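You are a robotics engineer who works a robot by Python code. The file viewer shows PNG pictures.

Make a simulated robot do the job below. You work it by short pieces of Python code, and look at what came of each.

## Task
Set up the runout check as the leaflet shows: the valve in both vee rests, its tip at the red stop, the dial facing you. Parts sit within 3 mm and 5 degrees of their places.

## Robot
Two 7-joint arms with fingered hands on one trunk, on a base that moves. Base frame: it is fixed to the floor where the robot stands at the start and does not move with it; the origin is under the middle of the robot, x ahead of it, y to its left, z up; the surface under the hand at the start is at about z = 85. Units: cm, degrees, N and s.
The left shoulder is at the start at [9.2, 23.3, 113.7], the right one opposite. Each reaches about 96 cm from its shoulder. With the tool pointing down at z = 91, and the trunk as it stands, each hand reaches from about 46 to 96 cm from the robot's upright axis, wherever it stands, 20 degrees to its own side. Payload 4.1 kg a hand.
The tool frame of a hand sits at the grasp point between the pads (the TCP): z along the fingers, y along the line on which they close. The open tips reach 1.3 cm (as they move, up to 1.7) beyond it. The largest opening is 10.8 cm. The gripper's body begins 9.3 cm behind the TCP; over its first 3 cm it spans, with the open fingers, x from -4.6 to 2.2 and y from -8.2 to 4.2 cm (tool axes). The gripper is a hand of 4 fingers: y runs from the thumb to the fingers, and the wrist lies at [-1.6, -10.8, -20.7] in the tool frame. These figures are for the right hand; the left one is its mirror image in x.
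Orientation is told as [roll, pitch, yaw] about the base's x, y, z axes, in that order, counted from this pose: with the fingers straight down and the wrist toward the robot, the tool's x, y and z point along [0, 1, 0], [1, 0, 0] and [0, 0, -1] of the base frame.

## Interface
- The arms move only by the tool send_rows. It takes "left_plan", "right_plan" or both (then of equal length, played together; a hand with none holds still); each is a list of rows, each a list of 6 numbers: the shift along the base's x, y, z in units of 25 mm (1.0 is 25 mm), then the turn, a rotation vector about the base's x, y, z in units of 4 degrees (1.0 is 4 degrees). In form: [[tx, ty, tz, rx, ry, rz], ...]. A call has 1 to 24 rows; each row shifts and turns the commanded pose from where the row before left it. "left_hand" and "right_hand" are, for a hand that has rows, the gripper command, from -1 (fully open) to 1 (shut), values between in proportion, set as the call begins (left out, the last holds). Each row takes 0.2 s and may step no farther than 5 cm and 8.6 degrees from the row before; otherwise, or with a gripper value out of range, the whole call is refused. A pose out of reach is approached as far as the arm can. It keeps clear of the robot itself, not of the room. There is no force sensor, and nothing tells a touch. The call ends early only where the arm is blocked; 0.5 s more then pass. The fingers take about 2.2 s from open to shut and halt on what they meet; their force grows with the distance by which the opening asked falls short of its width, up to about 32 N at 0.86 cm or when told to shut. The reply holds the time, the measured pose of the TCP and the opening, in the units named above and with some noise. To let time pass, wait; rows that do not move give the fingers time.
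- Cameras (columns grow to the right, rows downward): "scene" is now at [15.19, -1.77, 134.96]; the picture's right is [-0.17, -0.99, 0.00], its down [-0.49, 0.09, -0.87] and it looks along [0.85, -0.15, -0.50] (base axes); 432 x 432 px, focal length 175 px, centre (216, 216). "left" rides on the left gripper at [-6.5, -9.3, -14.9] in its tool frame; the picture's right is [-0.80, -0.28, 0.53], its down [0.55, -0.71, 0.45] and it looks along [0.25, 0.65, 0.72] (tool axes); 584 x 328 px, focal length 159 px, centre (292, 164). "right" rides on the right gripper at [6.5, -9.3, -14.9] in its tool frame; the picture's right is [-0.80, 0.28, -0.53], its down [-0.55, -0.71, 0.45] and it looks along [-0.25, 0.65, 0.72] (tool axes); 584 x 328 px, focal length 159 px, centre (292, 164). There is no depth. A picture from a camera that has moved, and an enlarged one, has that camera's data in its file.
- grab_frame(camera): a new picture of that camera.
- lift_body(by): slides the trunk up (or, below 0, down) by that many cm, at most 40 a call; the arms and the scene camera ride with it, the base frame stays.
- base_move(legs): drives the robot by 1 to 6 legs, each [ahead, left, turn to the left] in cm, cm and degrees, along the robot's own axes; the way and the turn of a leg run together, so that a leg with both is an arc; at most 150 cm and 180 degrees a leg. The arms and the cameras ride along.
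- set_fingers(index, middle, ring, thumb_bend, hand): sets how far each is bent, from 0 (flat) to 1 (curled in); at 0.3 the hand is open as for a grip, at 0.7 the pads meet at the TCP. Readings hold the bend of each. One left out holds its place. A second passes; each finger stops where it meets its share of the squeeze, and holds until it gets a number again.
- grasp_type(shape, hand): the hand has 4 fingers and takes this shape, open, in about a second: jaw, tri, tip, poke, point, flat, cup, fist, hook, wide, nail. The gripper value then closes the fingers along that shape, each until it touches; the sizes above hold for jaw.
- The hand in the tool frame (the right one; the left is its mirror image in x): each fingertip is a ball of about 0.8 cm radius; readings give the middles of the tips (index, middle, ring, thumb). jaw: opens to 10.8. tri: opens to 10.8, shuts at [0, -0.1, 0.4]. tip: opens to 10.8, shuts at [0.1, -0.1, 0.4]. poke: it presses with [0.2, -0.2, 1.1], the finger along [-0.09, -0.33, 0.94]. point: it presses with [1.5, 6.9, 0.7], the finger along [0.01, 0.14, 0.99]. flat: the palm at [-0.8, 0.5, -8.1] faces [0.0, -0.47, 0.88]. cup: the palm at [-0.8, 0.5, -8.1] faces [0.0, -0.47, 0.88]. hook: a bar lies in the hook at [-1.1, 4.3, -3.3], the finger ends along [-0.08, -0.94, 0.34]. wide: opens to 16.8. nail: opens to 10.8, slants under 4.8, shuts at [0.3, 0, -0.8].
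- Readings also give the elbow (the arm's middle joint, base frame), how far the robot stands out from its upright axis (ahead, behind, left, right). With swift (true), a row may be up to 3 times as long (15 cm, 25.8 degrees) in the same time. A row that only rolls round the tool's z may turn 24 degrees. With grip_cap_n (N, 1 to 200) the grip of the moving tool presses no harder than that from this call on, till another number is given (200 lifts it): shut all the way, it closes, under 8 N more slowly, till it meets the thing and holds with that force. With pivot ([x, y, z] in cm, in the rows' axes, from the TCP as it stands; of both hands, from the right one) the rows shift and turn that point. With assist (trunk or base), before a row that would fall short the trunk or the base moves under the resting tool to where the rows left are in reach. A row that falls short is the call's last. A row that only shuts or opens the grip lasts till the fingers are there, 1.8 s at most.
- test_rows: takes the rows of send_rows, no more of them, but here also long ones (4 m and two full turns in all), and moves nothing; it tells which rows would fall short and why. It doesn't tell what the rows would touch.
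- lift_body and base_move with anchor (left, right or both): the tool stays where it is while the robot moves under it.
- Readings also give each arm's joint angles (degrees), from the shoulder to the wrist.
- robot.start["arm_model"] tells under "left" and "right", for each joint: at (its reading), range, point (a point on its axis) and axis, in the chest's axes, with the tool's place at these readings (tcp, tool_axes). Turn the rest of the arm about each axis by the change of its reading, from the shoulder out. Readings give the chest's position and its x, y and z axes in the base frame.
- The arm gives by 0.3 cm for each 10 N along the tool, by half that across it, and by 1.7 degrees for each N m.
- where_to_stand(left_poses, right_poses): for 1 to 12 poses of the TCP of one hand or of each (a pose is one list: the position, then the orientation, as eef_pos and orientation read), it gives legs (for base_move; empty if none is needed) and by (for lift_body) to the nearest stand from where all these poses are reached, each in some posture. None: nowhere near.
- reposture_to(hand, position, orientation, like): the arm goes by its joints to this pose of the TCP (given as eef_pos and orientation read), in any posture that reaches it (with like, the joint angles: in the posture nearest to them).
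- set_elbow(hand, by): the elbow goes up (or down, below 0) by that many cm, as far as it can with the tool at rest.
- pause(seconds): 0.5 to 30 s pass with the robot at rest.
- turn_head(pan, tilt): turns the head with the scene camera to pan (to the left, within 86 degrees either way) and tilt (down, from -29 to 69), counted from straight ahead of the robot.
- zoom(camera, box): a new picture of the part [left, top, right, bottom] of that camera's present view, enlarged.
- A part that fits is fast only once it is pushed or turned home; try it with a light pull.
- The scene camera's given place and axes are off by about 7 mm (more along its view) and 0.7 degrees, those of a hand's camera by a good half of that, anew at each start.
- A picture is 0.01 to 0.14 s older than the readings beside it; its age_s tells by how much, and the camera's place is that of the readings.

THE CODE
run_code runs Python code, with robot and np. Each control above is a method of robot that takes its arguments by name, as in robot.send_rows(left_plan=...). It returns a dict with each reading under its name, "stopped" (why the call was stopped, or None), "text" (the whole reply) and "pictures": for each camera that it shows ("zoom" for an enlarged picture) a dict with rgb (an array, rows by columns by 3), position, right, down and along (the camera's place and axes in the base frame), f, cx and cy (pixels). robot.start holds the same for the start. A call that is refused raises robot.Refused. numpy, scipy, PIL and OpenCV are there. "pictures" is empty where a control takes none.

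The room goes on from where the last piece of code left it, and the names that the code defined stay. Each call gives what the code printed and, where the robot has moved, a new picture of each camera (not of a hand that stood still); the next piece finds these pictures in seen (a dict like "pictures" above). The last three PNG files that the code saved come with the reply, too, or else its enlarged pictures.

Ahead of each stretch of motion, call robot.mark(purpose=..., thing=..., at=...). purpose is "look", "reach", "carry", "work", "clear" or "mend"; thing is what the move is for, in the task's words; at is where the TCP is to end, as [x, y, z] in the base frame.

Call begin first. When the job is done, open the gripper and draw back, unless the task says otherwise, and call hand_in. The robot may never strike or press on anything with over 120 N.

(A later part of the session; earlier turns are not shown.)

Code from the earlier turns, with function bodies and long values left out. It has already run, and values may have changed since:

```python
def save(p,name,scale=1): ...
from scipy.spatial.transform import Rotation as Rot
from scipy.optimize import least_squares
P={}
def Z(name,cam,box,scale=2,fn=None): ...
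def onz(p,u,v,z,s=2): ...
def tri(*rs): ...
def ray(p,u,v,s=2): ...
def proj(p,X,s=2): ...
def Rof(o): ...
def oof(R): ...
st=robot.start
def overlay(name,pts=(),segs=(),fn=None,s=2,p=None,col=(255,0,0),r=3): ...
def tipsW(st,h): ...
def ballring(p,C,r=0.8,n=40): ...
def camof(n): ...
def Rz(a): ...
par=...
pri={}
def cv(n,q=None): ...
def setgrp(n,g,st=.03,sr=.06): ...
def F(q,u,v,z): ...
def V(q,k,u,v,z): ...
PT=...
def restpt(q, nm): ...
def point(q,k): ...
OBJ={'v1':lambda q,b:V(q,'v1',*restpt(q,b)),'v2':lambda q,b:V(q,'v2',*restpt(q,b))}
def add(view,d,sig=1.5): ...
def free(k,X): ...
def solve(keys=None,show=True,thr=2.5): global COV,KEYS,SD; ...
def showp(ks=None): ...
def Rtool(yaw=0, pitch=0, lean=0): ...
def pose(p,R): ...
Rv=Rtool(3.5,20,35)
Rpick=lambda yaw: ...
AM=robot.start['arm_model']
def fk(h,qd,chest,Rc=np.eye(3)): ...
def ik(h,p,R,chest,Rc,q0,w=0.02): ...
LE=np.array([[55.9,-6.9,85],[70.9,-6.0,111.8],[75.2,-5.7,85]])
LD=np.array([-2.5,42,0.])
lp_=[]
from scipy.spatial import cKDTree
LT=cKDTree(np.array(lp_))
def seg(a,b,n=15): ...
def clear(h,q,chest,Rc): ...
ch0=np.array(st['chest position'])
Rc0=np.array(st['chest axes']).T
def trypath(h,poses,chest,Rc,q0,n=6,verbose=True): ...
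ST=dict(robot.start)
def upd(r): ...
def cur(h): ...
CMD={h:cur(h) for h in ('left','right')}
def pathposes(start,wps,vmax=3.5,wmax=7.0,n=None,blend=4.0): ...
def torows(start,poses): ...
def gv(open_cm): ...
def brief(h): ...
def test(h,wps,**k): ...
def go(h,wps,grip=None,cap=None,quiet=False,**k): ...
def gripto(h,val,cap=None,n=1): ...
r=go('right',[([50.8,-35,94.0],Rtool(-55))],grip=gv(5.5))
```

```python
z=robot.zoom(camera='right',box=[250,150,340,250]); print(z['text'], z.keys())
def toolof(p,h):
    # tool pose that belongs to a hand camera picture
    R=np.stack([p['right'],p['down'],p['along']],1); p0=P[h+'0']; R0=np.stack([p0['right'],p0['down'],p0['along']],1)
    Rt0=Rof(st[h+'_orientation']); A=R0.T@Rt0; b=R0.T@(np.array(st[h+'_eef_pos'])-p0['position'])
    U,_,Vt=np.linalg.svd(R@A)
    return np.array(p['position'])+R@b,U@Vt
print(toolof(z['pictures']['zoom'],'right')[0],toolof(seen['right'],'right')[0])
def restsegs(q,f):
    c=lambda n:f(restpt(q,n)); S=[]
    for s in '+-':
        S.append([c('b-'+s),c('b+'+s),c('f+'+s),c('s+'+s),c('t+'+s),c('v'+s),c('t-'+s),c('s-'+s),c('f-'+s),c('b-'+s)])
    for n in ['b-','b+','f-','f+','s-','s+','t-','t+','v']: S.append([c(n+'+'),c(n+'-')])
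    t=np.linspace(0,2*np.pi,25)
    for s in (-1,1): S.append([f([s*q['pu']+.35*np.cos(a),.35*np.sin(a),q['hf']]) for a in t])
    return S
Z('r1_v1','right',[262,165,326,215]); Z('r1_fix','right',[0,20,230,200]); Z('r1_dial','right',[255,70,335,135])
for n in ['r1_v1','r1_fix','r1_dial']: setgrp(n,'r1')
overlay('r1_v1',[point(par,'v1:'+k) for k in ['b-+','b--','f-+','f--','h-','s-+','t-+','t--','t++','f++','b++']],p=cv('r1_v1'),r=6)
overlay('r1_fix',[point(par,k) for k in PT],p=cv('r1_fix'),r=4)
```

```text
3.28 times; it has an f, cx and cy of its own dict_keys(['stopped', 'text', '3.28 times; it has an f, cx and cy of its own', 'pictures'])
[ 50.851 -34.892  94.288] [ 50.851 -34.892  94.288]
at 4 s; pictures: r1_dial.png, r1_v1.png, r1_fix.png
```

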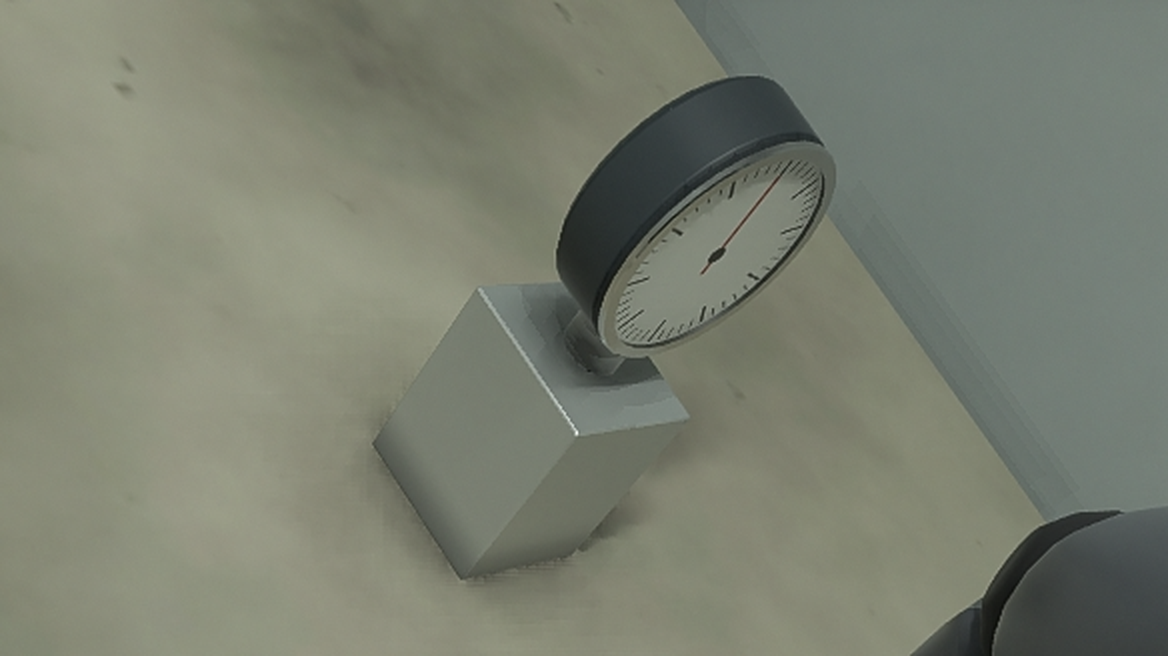

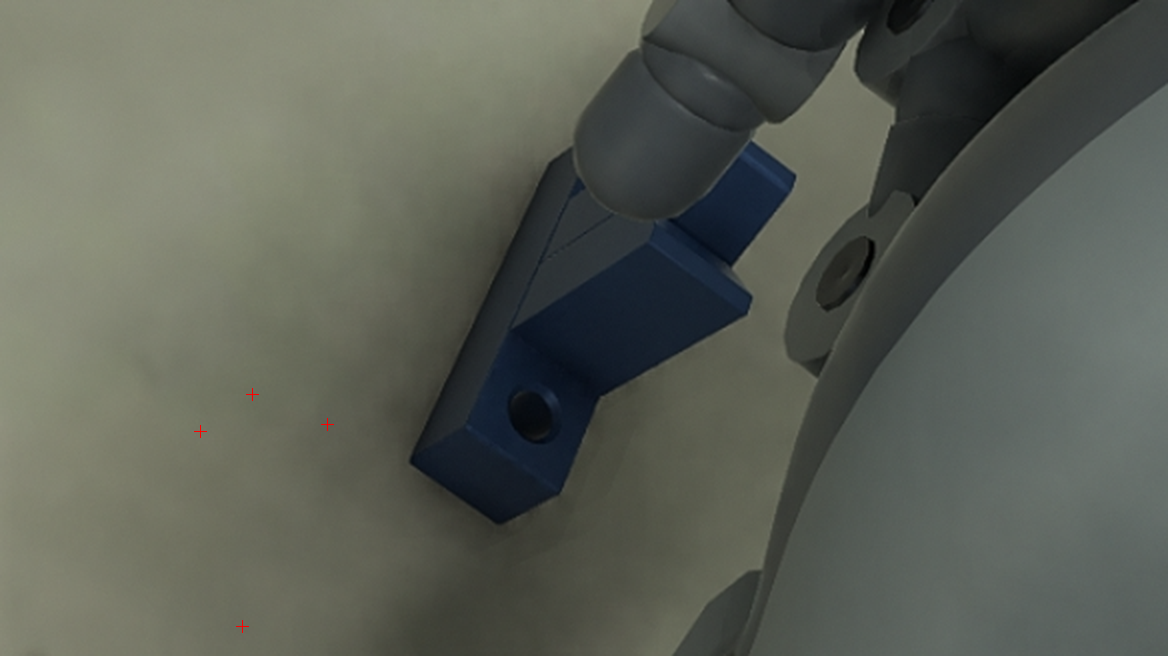

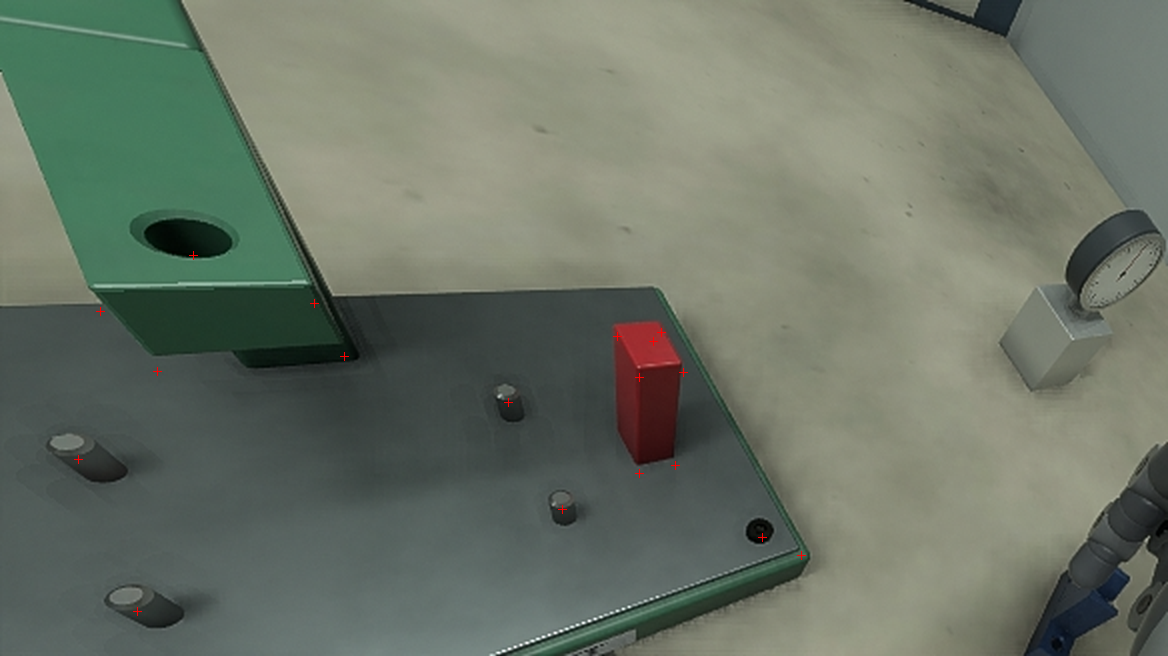

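```python
Z('s1_v1','scene',[270,230,342,302])
overlay('s1_v1',tipsW(ST,'right'),restsegs(par,lambda x:V(par,'v1',*x)),p=cv('s1_v1'))
print(r['text'])
print([onz(cv('r1_v1'),*uv,85) for uv in [(410,462),(499,524),(549,165)]])
save(robot.grab_frame(camera='right')['pictures']['right'],'a.png',2)
```

```text
clock: 3.9
left_eef_pos: [67.0, 13.49, 116.67]
left_orientation: [0.2, 0.1, 0.0]
left_opening: 10.73
left_shape: jaw
left_bend: [0.3, 0.3, 0.3, 0.3]
left_fingertips: [[-0.83, 6.07, 0.38], [1.0, 6.1, 0.42], [2.81, 6.2, 0.03], [0.68, -6.18, 0.27]]
left_joint angles: [84.7, 48.0, -42.2, 107.0, 66.0, -106.4, 65.9]
left_elbow: [43.13, 40.46, 117.85]
right_eef_pos: [50.63, -34.86, 94.47]
right_orientation: [0.0, 0.3, -55.0]
right_opening: 5.52
right_shape: tip
right_bend: [0.49, 0.93, 0.95, 0.49]
right_fingertips: [[0.01, 3.4, 0.37], [-0.98, -0.37, -5.15], [-2.71, -0.83, -6.06], [-0.33, -3.41, 0.37]]
right_joint angles: [66.5, 79.9, -54.3, 124.1, -116.7, 107.0, -71.6]
right_elbow: [28.16, -56.75, 116.9]
right joints allow a turn about the tool's z of: [270.0, -80.0]
trunk travel left (down, up): [-62.5, 31.5]
robot x, y, heading: [-0.28, -0.03, 0.1]
stands out: [75.1, 28.9, 48.2, 63.9]
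chest position: [0.57, -0.16, 111.65]
chest axes: [[1.0, 0.0, -0.0041], [0.0, 1.0, 0.0008], [0.0041, -0.0008, 1.0]]
head pan, tilt: [-9.8, 29.9]
[array([ 51.407, -39.382,  85.   ]), array([ 50.101, -40.162,  85.   ]), array([ 54.238, -44.062,  85.   ])]
at 4 s; pictures: s1_v1.png, a.png
```

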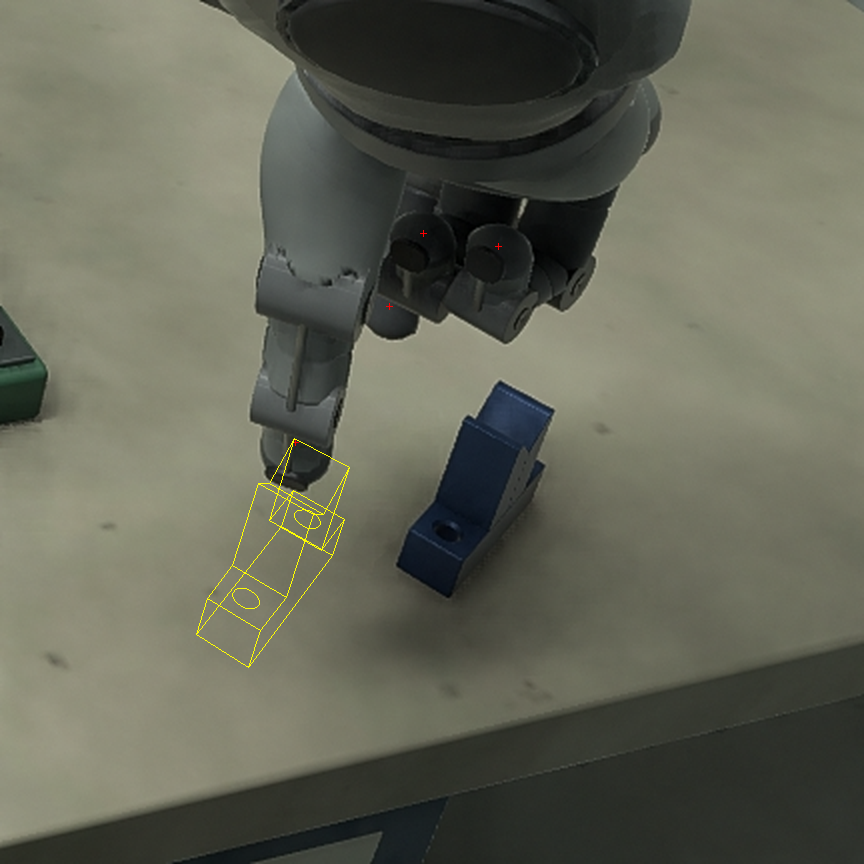

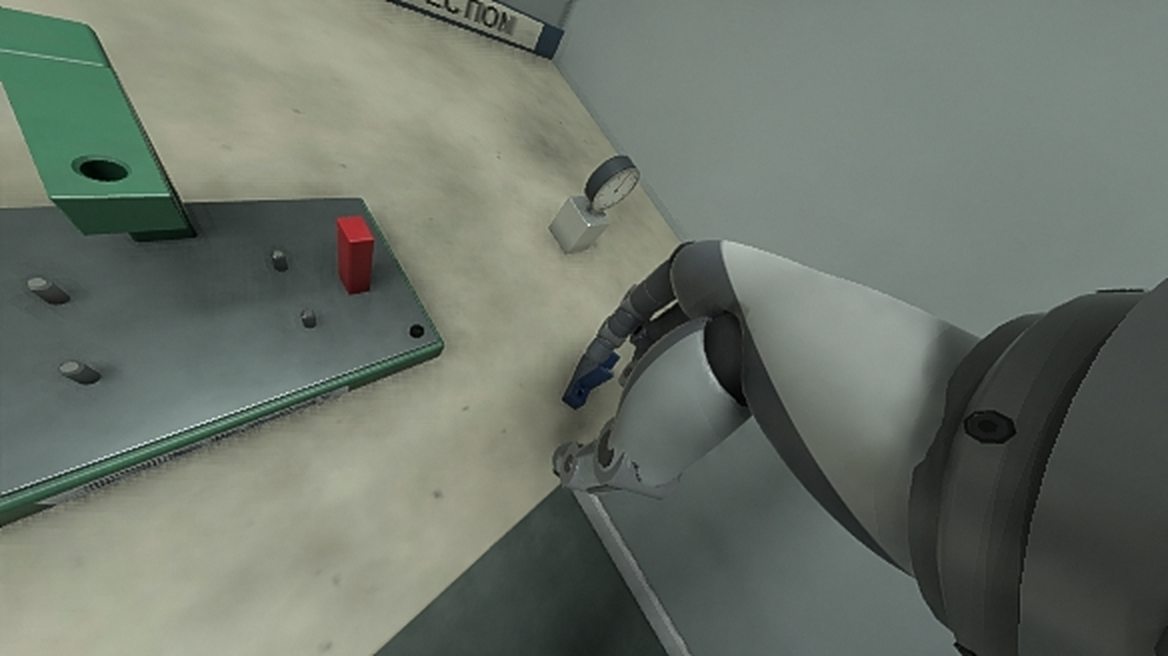

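```python
g=robot.grab_frame(camera='right'); print(g['text'])
for p in [seen['right'],P['r1_v1'],P['r1_fix'],g['pictures']['right']]:
    a,b=toolof(p,'right'); print(p['position'],a,oof(b),p['age_s'])
t=robot.test_rows(right_plan=[[0]*6]); print(t['text'])
print(tipsW(ST,'right'))
```

```text
taken
[ 50.9  -23.62 109.15] [ 50.851 -34.892  94.288] [  0.018   0.256 -54.961] 0.077
[ 50.9  -23.62 109.15] [ 50.851 -34.892  94.288] [  0.018   0.256 -54.961] 0.077
[ 50.9  -23.62 109.15] [ 50.851 -34.892  94.288] [  0.018   0.256 -54.961] 0.077
[ 50.9  -23.62 109.15] [ 50.851 -34.892  94.288] [  0.018   0.256 -54.961] 0.077
every row is in reach
right fingertips at the last pose, as now bent (base frame): [[52.7, -37.8, 93.7], [49.6, -35.2, 99.2], [48.0, -35.8, 100.1], [48.4, -32.3, 93.8]]
[[ 52.587 -37.638  94.082]
 [ 49.63  -35.141  99.622]
 [ 47.952 -35.76  100.534]
 [ 48.403 -32.254  94.118]]
at 4 s; pictures: scene
```

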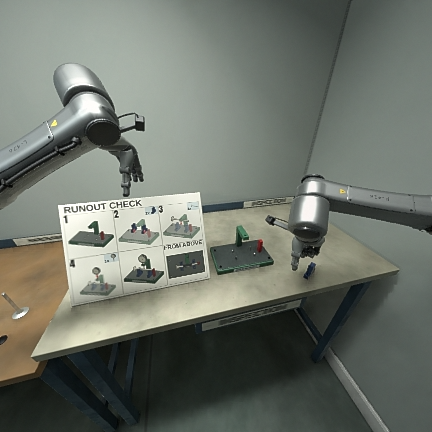

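```python
setgrp('s1_v1','s0')
for i in range(3): pri[f'gr1t{i}']=(0,.08); pri[f'gr1r{i}']=(0,.1)
par.update(w1x=52.3,w1y=-42.1,w1a=-59)
OBJ['w1']=lambda q,b:V(q,'w1',*restpt(q,b))
add('r1_v1',{'w1:b-+':(409,462),'w1:b--':(499,525),'w1:f-+':(468,427),'w1:f--':(559,493),'w1:h-':(535,412),'w1:s-+':(512,329),'w1:s--':(598,397),'w1:t-+':(651,238),'w1:t--':(748,315),'w1:t+-':(797,176),'w1:b++':(549,164)},3)
add('s1_v1',{'w1:b-+':(397,566),'w1:b--':(450,598),'w1:f-+':(410,526),'w1:f--':(463,559),'w1:h-':(447,531),'w1:s-+':(436,499),'w1:s--':(490,529),'w1:t-+':(465,420),'w1:t--':(521,451),'w1:t++':(499,380),'w1:t+-':(555,409),'w1:f+-':(546,465)},2)
add('r1_fix',{'pinLF':(126,595),'pinLB':(66,442),'pinRF':(561,498),'pinRB':(506,390),'hole':(184,233),'scrRF':(760,528),'plRF':(799,549),'armTLF':(90,286),'armTRF':(308,281),'armBLF':(153,355),'armBRF':(342,345),'stopTLF':(636,366),'stopTRF':(681,363),'stopTLB':(614,324),'stopTRB':(659,321),'stopBLF':(637,464),'stopBRF':(674,458)},2)
par.update(dbx=68.4,dby=-51.3,dba=4,dbw=2,dbh=4.2,dcz=93,dfu=-.9,da=4)
def DB(q,b):
    if b=='c': return np.array([q['dbx'],q['dby'],q['dcz']])+Rz(q['dba'])@[q['dfu'],0,0]
    s=[1 if c=='+' else -1 for c in b[1:]]
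    return np.array([q['dbx'],q['dby'],q['zt']])+Rz(q['dba'])@[s[0]*q['dbw'],s[1]*q['dbw'],q['dbh'] if b[0]=='t' else 0]
OBJ['db']=DB
add('r1_dial',{'db:b++':(372,443),'db:b-+':(462,580),'db:t++':(478,288),'db:t-+':(577,435),'db:t--':(690,418),'db:c':(717,255)},2.5)
add('s_dial',{'db:b++':(240,581),'db:b-+':(346,681),'db:b--':(489,653),'db:t++':(288,420),'db:t-+':(397,516),'db:t--':(541,493),'db:c':(485,344)},2.5)
solve(); showp(); showp([k for k in par if k.startswith('gr1')])
```

```text
rms 0.47657775783963036
fx=63.97(0.13) fy=-21.40(0.08) fyaw=3.65(0.20) zt=84.92(0.17) zp=87.36(0.16) zpin=88.58(0.15) pu=2.01(0.02) pvL=3.73(0.03) pvR=-3.68(0.03) zarm=96.44(0.13) zarmb=94.90(0.13) aw=1.06(0.01) af=-1.11(0.03) ab=6.53(0.05) sv1=-6.16(0.03) sv2=-7.28(0.04) su=0.74(0.02) zs=92.69(0.14) scu=4.51(0.03) scv=9.51(0.04) scv0=0.92(0.03) zsc=87.72(0.16) plu=5.58(0.04) plv=10.54(0.04) L=2.77(0.02) W=0.78(0.01) hf=1.56(0.03) tl=1.17(0.01) H=4.87(0.04) hv=3.95(0.07) v1x=51.07(0.11) v1y=-35.14(0.10) v1a=-54.99(0.33) v2x=93.37(0.26) v2y=6.28(0.15) v2a=-77.74(0.55) scenet0=0.18(0.22) scener0=0.22(0.16) scenet1=0.73(0.15) scener1=0.06(0.21) scenet2=-0.32(0.12) scener2=0.02(0.13) rightt0=-0.14(0.11) rightr0=0.28(0.13) rightt1=-0.15(0.11) rightr1=0.04(0.14) rightt2=0.26(0.11) rightr2=-0.03(0.16) leftt0=-0.19(0.18) leftr0=-0.10(0.20) leftt1=-0.01(0.21) leftr1=-0.00(0.19) leftt2=-0.12(0.17) leftr2=-0.39(0.22) scu0=-0.02(0.05) w1x=52.17(0.13) w1y=-42.30(0.12) w1a=-58.87(0.38) dbx=67.86(0.17) dby=-51.32(0.18) dba=4.07(0.57) dbw=1.97(0.02) dbh=4.90(0.04) dcz=93.67(0.15) dfu=-0.94(0.05) da=4.00(30.00)
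gr1t0=-0.05(0.08) gr1r0=-0.04(0.09) gr1t1=0.01(0.07) gr1r1=0.07(0.10) gr1t2=-0.05(0.07) gr1r2=0.06(0.08)
at 4 s; pictures: none, as the robot has not moved
```

```python
robot.mark(purpose='reach',thing='near vee rest',at=[52.17,-42.3,88.8])
def go(h,wps,grip=None,cap=None,quiet=False,tail=0,**k):
    poses=pathposes(CMD[h],wps,**k); rows=torows(CMD[h],poses)+[[0.]*6]*tail
    assert max(np.linalg.norm(r[:3]) for r in rows)<2 and max(np.linalg.norm(r[3:]) for r in rows)<2.15
    for i in range(0,len(rows),24):
        a={h+'_plan':rows[i:i+24]}
        if grip is not None and i==0: a[h+'_hand']=grip
        if cap is not None: a['grip_cap_n']=cap
        r=upd(robot.send_rows(**a))
        if r.get('stopped'):
            print(r['text']); CMD[h]=cur(h); return r
    CMD[h]=poses[-1]
    e=cur(h)[0]-CMD[h][0]
    if np.linalg.norm(e)>.8: print('OFF',e,r['text'])
    if not quiet: brief(h); print('   err',e,np.degrees(Rot.from_matrix(cur(h)[1]@CMD[h][1].T).as_rotvec()))
    return r
r=go('right',[([52.1,-42.0,93.3],Rtool(-58.9)),([52.17,-42.3,90.6],Rtool(-58.9))],vmax=2.2,blend=1.2,tail=1)
Z('r2_v1','right',[255,165,335,250]); Z('s2_v1','scene',[275,230,347,302])
setgrp('r2_v1','r2',.06,.1); setgrp('s2_v1','s0')
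for n in ['r2_v1','s2_v1']: overlay(n,[point(par,'w1:'+k) for k in ['b-+','b--','f-+','f--','h-','h+','s-+','t-+','t--','t++','f++','b++']],[ballring(cv(n),c) for c in tipsW(ST,'right')[[0,3]]],p=cv(n),r=5)
print(toolof(P['r2_v1'],'right')[0])
```

```text
right pos [51.93, -42.35, 90.69] ori [0.1, 0.0, -59.1] open 5.52 q [59.3, 86.7, -55.7, 118.7, -120.7, 96.5, -75.9] elb [23.65, -59.13, 116.82] 
   tips [[0.01, 3.4, 0.37], [-0.98, -0.37, -5.15], [-2.71, -0.83, -6.06], [-0.33, -3.41, 0.37]] [0.49, 0.93, 0.95, 0.49] chest [0.57, -0.19, 111.65] t 5.5
   err [-0.24 -0.05  0.09] [ 0.052 -0.086 -0.2  ]
[ 52.097 -42.288  90.627]
at 6 s; pictures: scene, right, r2_v1.png, s2_v1.png
```

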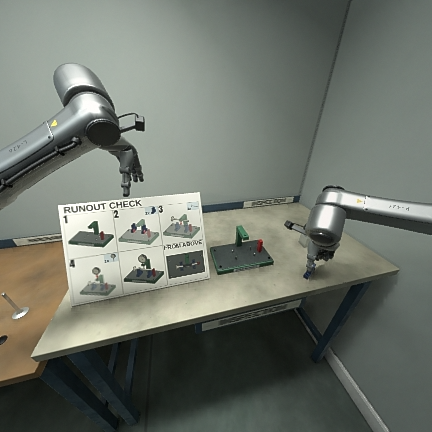

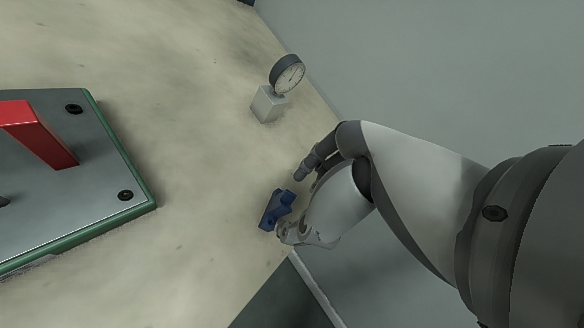

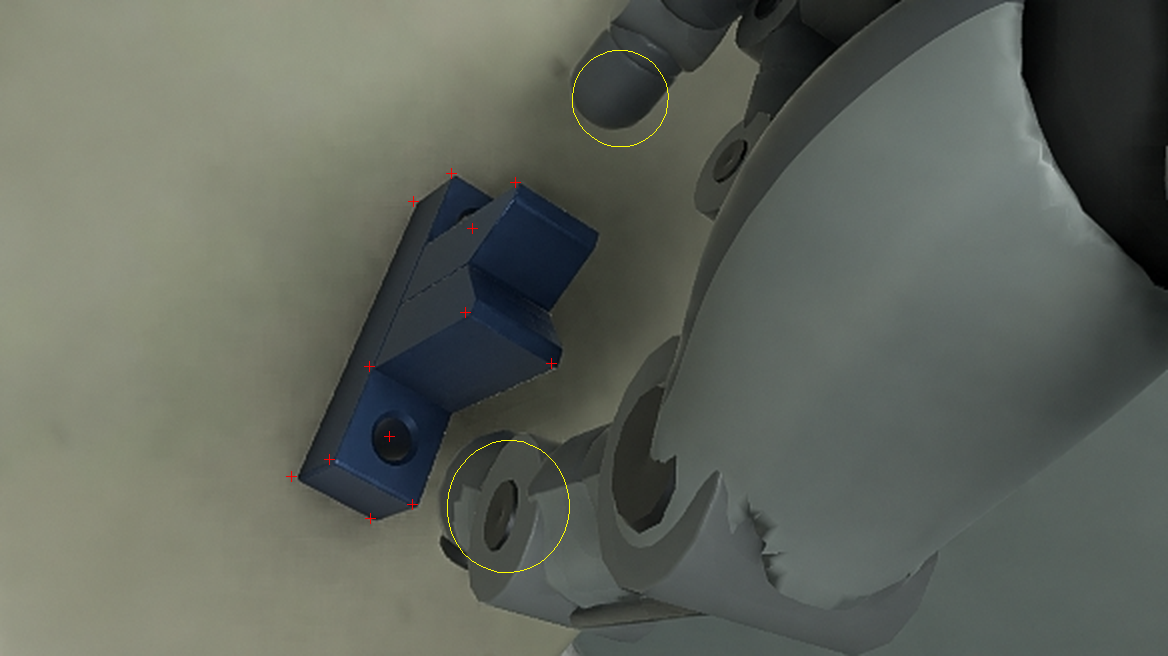

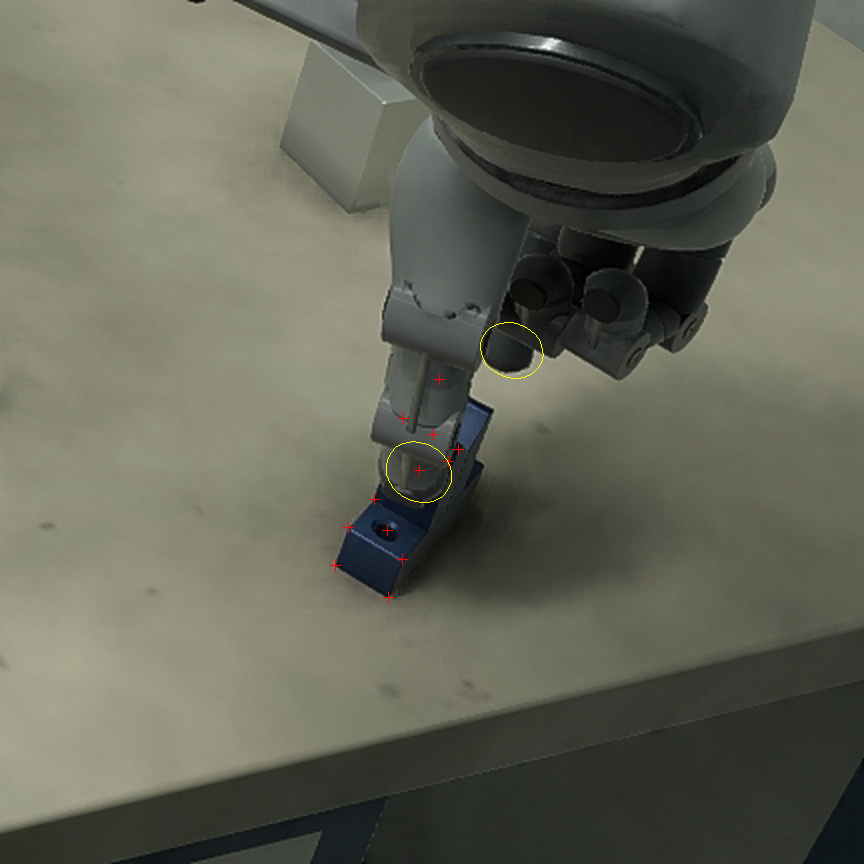

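```python
add('r2_v1',{'w1:b-+':(298,478),'w1:b--':(378,521),'w1:f-+':(335,461),'w1:f--':(417,508),'w1:h-':(394,438),'w1:s-+':(375,369),'w1:s--':(452,413),'w1:t-+':(469,316),'w1:t--':(558,367),'w1:t+-':(600,232),'w1:t++':(520,183),'w1:f++':(456,176),'w1:b++':(416,203),'w1:v+':(468,264)},2.5)
Z('r2_dial','right',[235,45,325,130]); setgrp('r2_dial','r2')
Z('r2_fix','right',[0,80,170,270]); setgrp('r2_fix','r2')
solve(); showp(['w1x','w1y','w1a','zt'])
c=[par['w1x'],par['w1y']]
r=go('right',[(c+[par['zt']+3.8],Rtool(par['w1a']))],vmax=1.2,grip=gv(4.0))
r=gripto('right',1)
Z('r3_v1','right',[255,165,335,250]); setgrp('r3_v1','r3',.06,.1)
overlay('r3_v1',[point(par,'w1:'+k) for k in ['b-+','b--','f-+','f--','h-','h+','s-+','t-+','t--','t++','f++','b++']],[ballring(cv('r3_v1'),c) for c in tipsW(ST,'right')[[0,3]]],p=cv('r3_v1'),r=5)
```

```text
rms 0.4697791762852479
w1x=52.11(0.10) w1y=-42.26(0.10) w1a=-58.82(0.30) zt=84.96(0.15)
right pos [52.07, -42.24, 88.85] ori [0.1, 0.0, -59.1] open 3.77 q [58.9, 85.7, -58.3, 118.7, -122.5, 94.9, -74.0] elb [23.68, -58.66, 116.42] 
   tips [[0.1, 2.15, 0.28], [-1.02, -0.44, -5.25], [-2.74, -0.73, -6.11], [-0.12, -2.49, 0.17]] [0.6, 0.94, 0.96, 0.56] chest [0.39, -0.17, 111.86] t 6.6
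   err [-0.043  0.022  0.086] [ 0.052 -0.086 -0.279]
right pos [52.04, -42.24, 88.87] ori [0.1, 0.0, -59.1] open 1.8 q [58.9, 85.7, -58.3, 118.8, -122.5, 94.9, -74.0] elb [23.68, -58.66, 116.42] 
   tips [[0.13, 1.54, 0.45], [-0.91, -0.4, -5.59], [-2.74, -0.69, -6.52], [-0.01, -1.78, 0.3]] [0.64, 0.96, 0.98, 0.61] chest [0.38, -0.16, 111.85] t 8.3
at 8 s; pictures: scene, right, r2_dial.png, r2_fix.png, r3_v1.png
```

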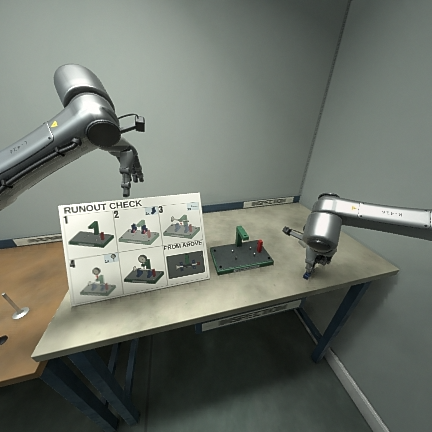

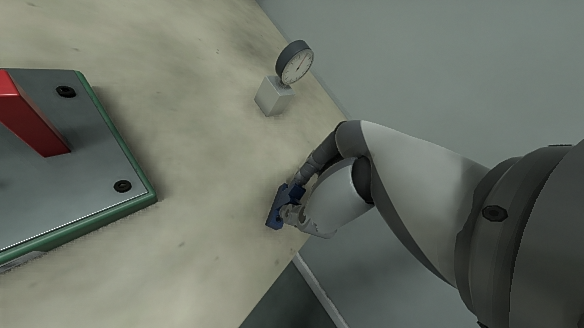

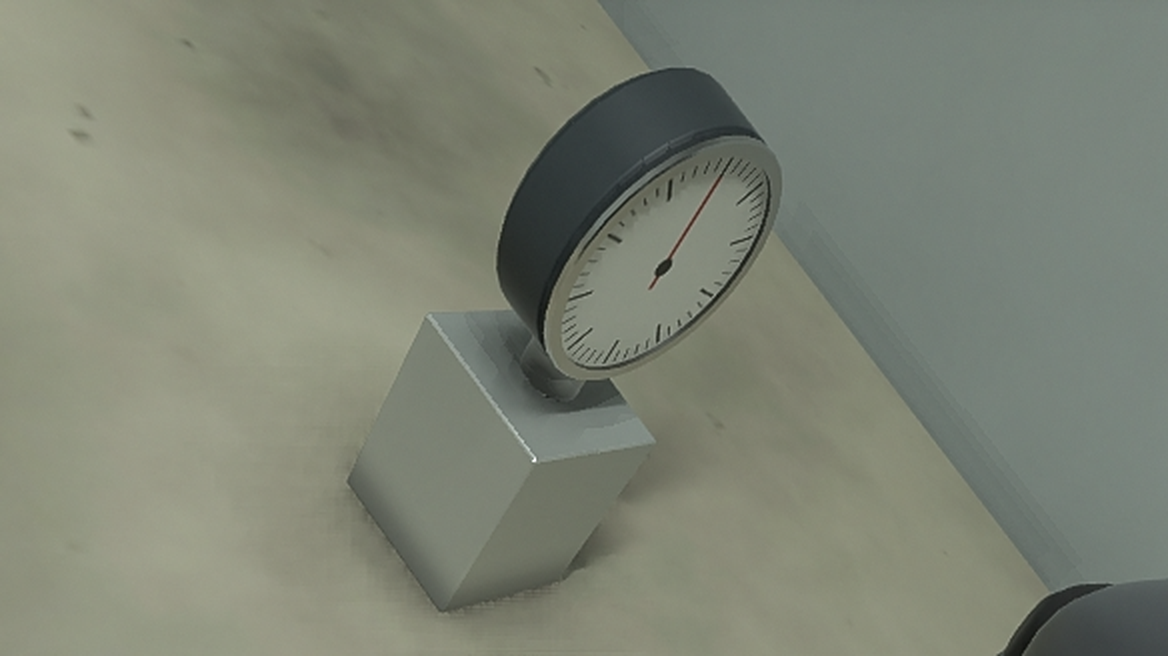

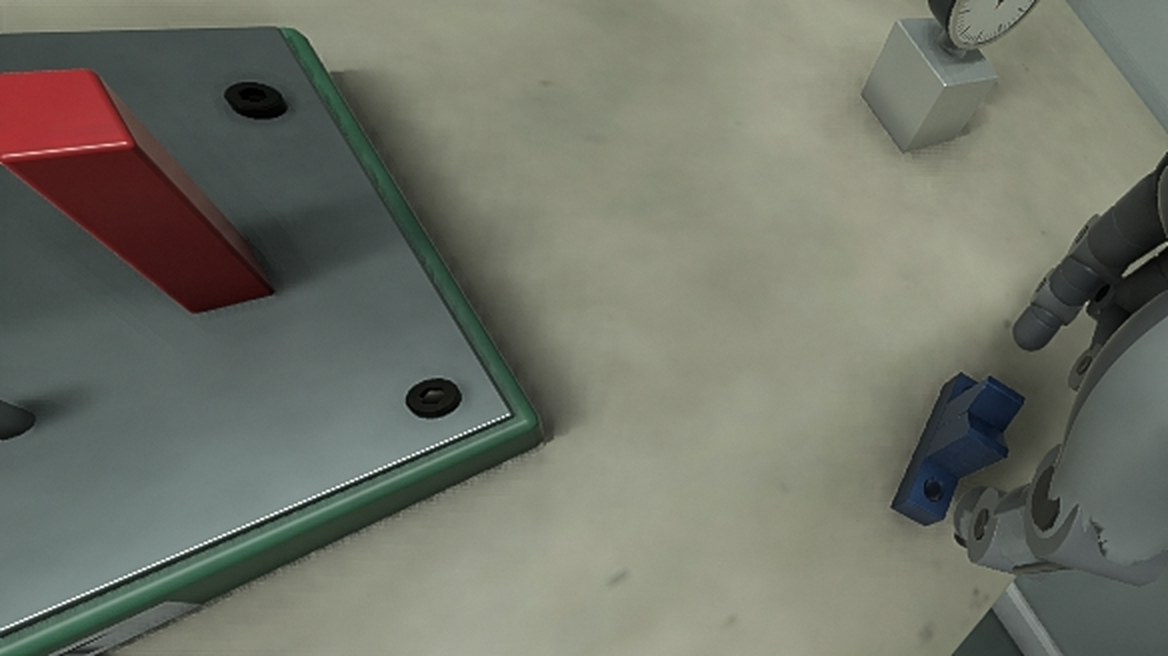

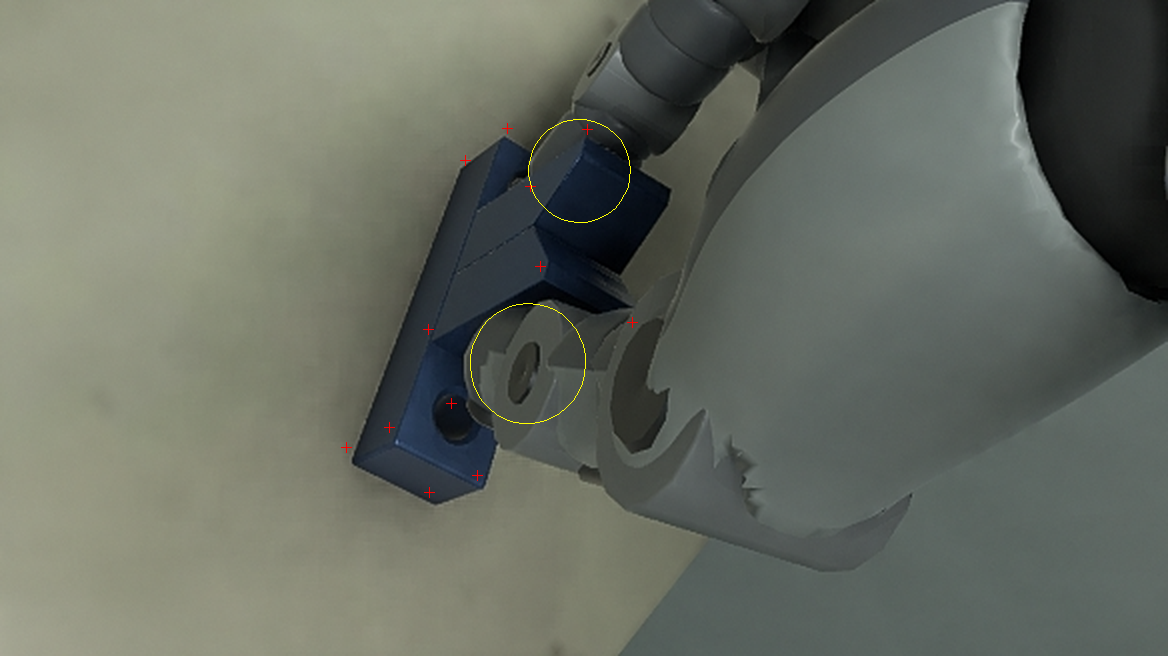

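```python
add('r2_dial',{'db:b++':(347,481),'db:b-+':(443,612),'db:t++':(428,313),'db:t-+':(535,461),'db:t--':(656,440),'db:c':(663,267)},2.5)
add('r2_fix',{'scrRF':(433,395),'scrRB':(252,97),'plRF':(512,416),'stopTLF':(1,159),'stopTRF':(133,146),'stopTRB':(93,68),'stopBLF':(193,313),'stopBRF':(274,293)},2.5)
solve(); showp(['fx','fy','fyaw','zp','zpin','pvR'])
tg=F(par,0,par['pvR'],93.7); fy=par['fyaw']
robot.mark(purpose='carry',thing='near vee rest',at=[float(tg[0]),float(tg[1]),91.3])
p0=CMD['right'][0]
r=go('right',[(p0+[0,0,4.5],CMD['right'][1]),(F(par,-6.5,par['pvR']-.3,94.5),Rtool(fy)),(tg,Rtool(fy))],vmax=2.8,blend=2.2,tail=1)
Z('r4','right',[215,145,335,255]); Z('s4','scene',[222,222,282,282]); Z('l4','left',[504,110,584,200])
```

```text
rms 0.4716345182959898
fx=63.94(0.11) fy=-21.40(0.07) fyaw=3.59(0.18) zp=87.40(0.13) zpin=88.60(0.13) pvR=-3.69(0.03)
right pos [64.09, -24.94, 93.83] ori [0.0, 0.1, 3.6] open 1.7 q [67.6, 70.4, -55.8, 104.4, -114.2, 69.8, -131.9] elb [32.83, -53.67, 114.15] 
   tips [[-0.05, 1.56, 0.38], [-0.91, -0.32, -6.4], [-2.7, -0.48, -7.17], [0.05, -1.72, 0.29]] [0.64, 1.0, 1.0, 0.62] chest [0.42, -0.05, 111.93] t 11.8
   err [-0.08   0.141  0.13 ] [-0.006  0.1    0.01 ]
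at 12 s; pictures: scene, right, r4.png, s4.png, l4.png
```

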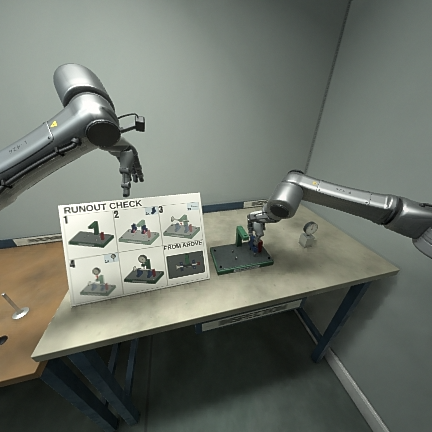

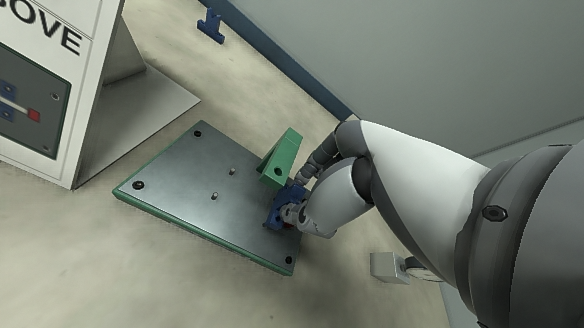

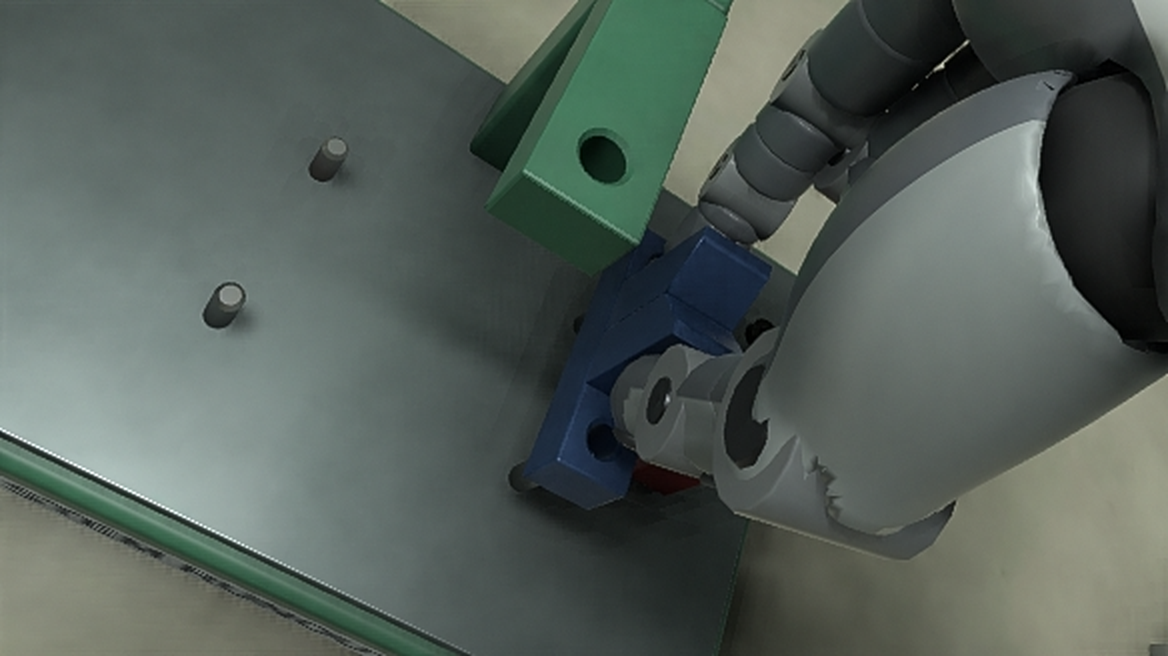

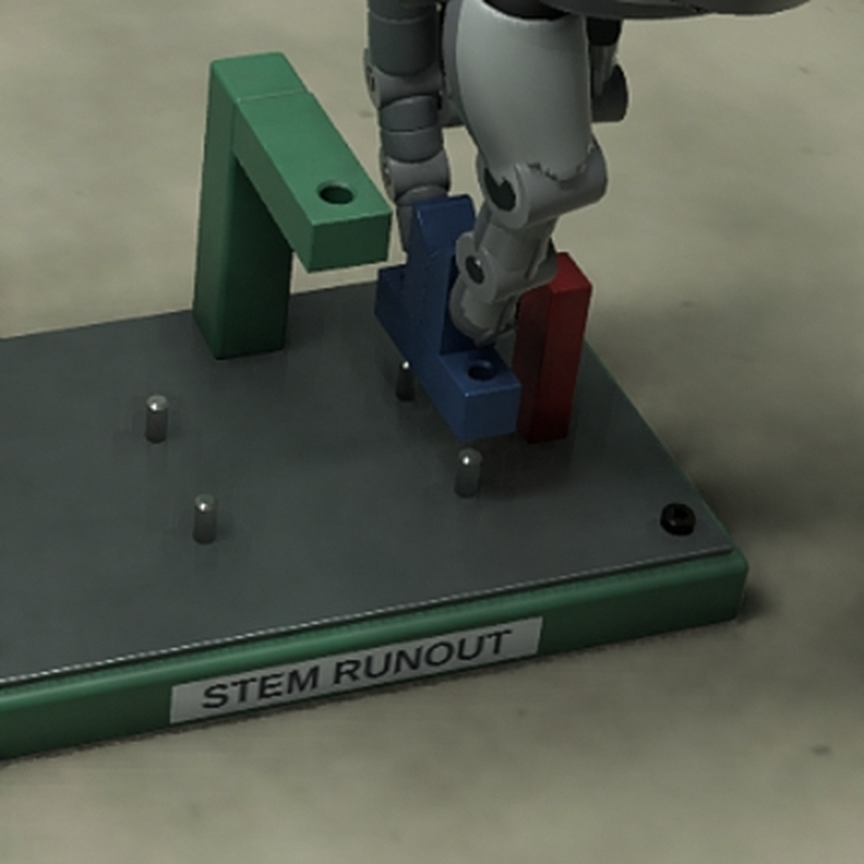

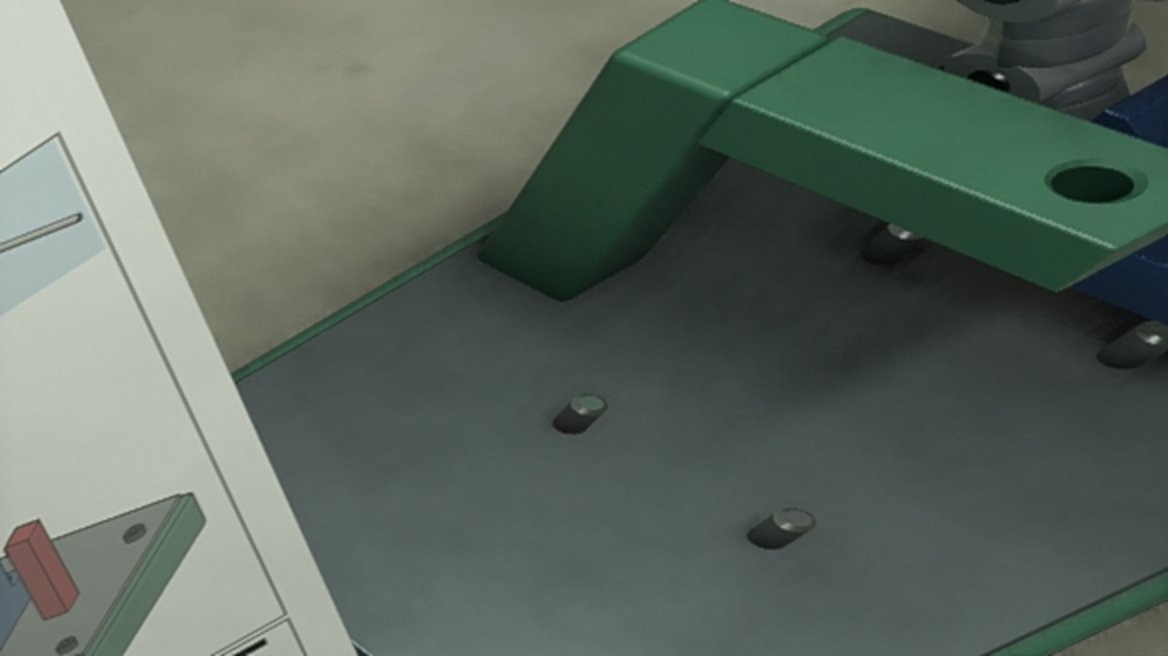

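```python
def held(name,X0,R0=None):
    # 6-dof body in the fixture's frame
    for a,x in zip(['u','v','z'],X0): par[name+a]=float(x)
    for i in range(3): par[f'{name}r{i}']=0. if R0 is None else float(R0[i])
def HB(q,name,x):
    y=Rot.from_rotvec(np.radians([q[f'{name}r{i}'] for i in range(3)])).apply(np.array(x,float))+[q[name+'u'],q[name+'v'],q[name+'z']]
    return F(q,*y)
held('h4',[0,-3.7,89.9]); OBJ['h4']=lambda q,b:HB(q,'h4',restpt(q,b))
setgrp('r4','r4',.06,.1); setgrp('s4','s4',.06,.08); setgrp('l4','l4',.06,.08)
add('r4',{'pinLF':(231,295),'pinLB':(335,148),'hole':(603,156),'armTLF':(524,170),'armTRF':(639,243),'armBLF':(486,207),'armBRF':(592,277)},1.5)
add('s4',{'pinLF':(205,501),'pinLB':(157,402),'pinRF':(469,456),'hole':(336,193),'scrRF':(678,516),'armTLF':(313,223),'armTRF':(392,213),'armBLF':(308,272),'armBRF':(387,261),'plRF':(733,548),'stopTRF':(592,286),'stopBRF':(567,438),'postTLB':(211,60)},1.5)
add('l4',{'pinLF':(794,519),'pinLB':(588,403),'hole':(1095,181),'armTLF':(1116,248),'armBLF':(1057,291),'postTLB':(615,53)},2)
add('r4',{'h4:b-+':(525,473),'h4:b--':(588,510),'h4:f-+':(558,459),'h4:f--':(623,497),'h4:s-+':(588,383),'h4:t-+':(672,334),'h4:t++':(704,229),'h4:t+-':(772,266),'h4:v+':(666,293),'h4:h-':(604,440)},2)
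add('s4',{'h4:b-+':(461,441),'h4:b--':(516,432),'h4:f-+':(465,393),'h4:f--':(521,385),'h4:h-':(482,371),'h4:s-+':(440,354),'h4:b++':(374,311),'h4:f++':(377,268),'h4:t++':(416,202),'h4:t+-':(470,194)},1.5)
solve(); showp([k for k in par if k.startswith('h4')]+['pvR','pu','zp','zpin','fx','fy','fyaw'])
def hsegs(name): return restsegs(par,lambda x:HB(par,name,x))
overlay('r4',[point(par,k) for k in PT],hsegs('h4'),p=cv('r4'),fn='a.png')
overlay('s4',[point(par,k) for k in PT],hsegs('h4'),p=cv('s4'),fn='b.png')
print(toolof(P['r4'],'right')[0],CMD['right'][0])
```

```text
rms 0.5104222833535669
h4u=-0.09(0.04) h4v=-3.60(0.04) h4z=90.02(0.12) h4r0=-0.16(0.42) h4r1=0.52(0.41) h4r2=0.94(0.40) pvR=-3.69(0.03) pu=2.01(0.01) zp=87.38(0.12) zpin=88.59(0.12) fx=63.97(0.09) fy=-21.42(0.06) fyaw=3.57(0.17)
[ 64.023 -24.964  93.695] [ 64.17  -25.081  93.7  ]
at 12 s; pictures: a.png, b.png
```

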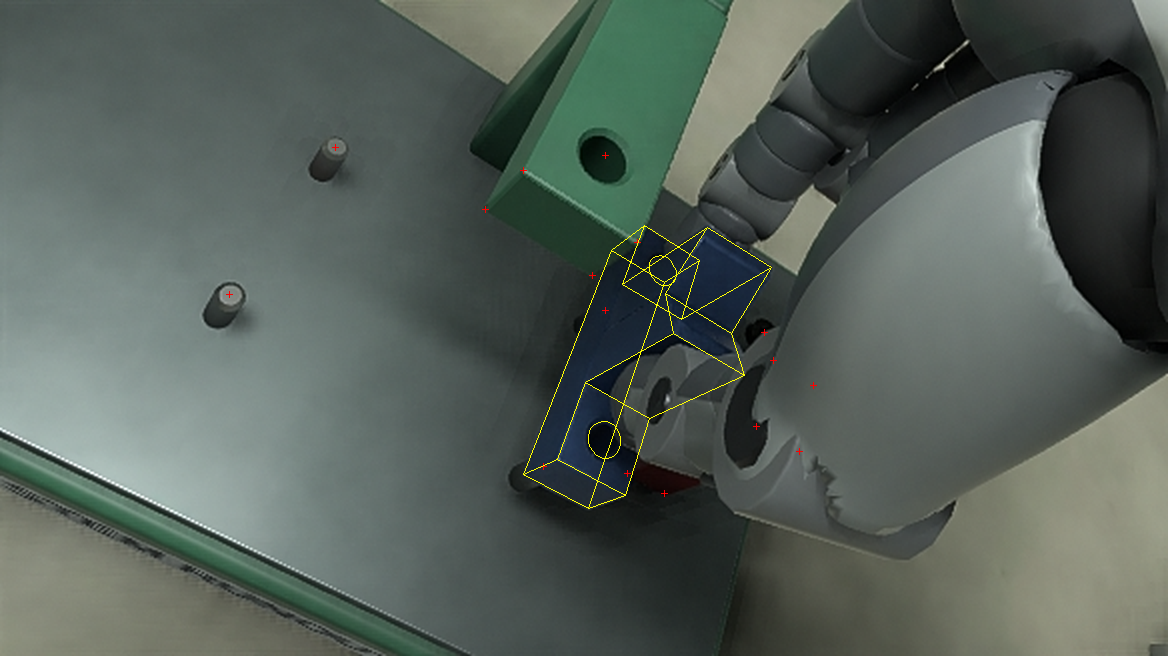

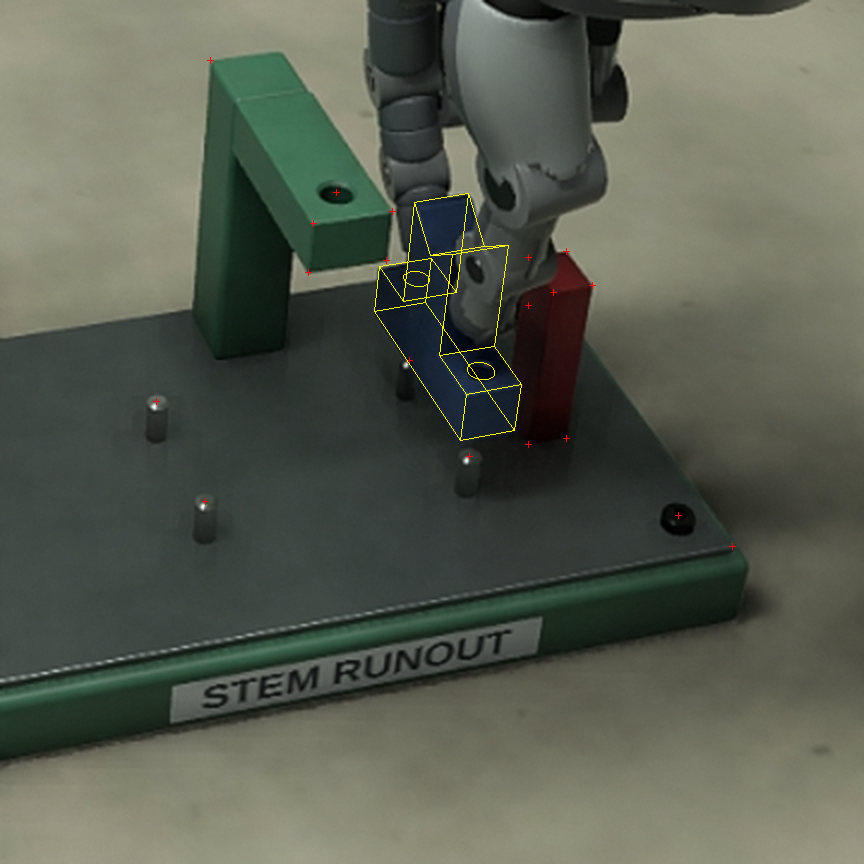

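```python
r=go('right',[([64.21,-25.10,92.5],Rtool(2.7))],vmax=.8,tail=1)
def same(n,ref,box):
    Z(n,camof(ref),box); setgrp(n,n,.06,.1)
same('r5','r4',[215,145,335,255]); same('s5','s4',[222,222,282,282])
def predict(new,old,pold,pnew):
    # body follows the tool
    (a,Ra),(b,Rb)=pold,pnew; D=Rb@Ra.T
    X=b+D@(HB(par,old,[0,0,0])-a); Rf=Rz(par['fyaw'])
    Rn=Rf.T@D@Rf@Rot.from_rotvec(np.radians([par[f'{old}r{i}'] for i in range(3)])).as_matrix()
    held(new,Rf.T@(X-[par['fx'],par['fy'],0]),np.degrees(Rot.from_matrix(Rn).as_rotvec()))
    print(new,[round(par[new+k],2) for k in ['u','v','z','r0','r1','r2']])
predict('h5','h4',toolof(P['r4'],'right'),toolof(P['r5'],'right'))
overlay('r5',[point(par,k) for k in PT],hsegs('h5'),p=cv('r5'),fn='a.png')
overlay('s5',[point(par,k) for k in PT],hsegs('h5'),p=cv('s5'),fn='b.png')
save(P['s5'],'c.png',2)
```

```text
right pos [64.14, -25.0, 92.64] ori [0.1, 0.1, 2.7] open 1.7 q [66.8, 70.1, -56.2, 104.5, -115.5, 69.3, -130.6] elb [32.89, -53.91, 113.58] 
   tips [[-0.05, 1.56, 0.38], [-0.91, -0.32, -6.4], [-2.7, -0.48, -7.17], [0.05, -1.72, 0.29]] [0.64, 1.0, 1.0, 0.62] chest [0.43, -0.04, 111.93] t 13.1
   err [-0.07  0.1   0.14] [ 0.095  0.105 -0.   ]
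h5 [0.07, -3.71, 88.97, -0.11, 0.67, 0.01]
at 13 s; pictures: scene, right, a.png, b.png, c.png
```

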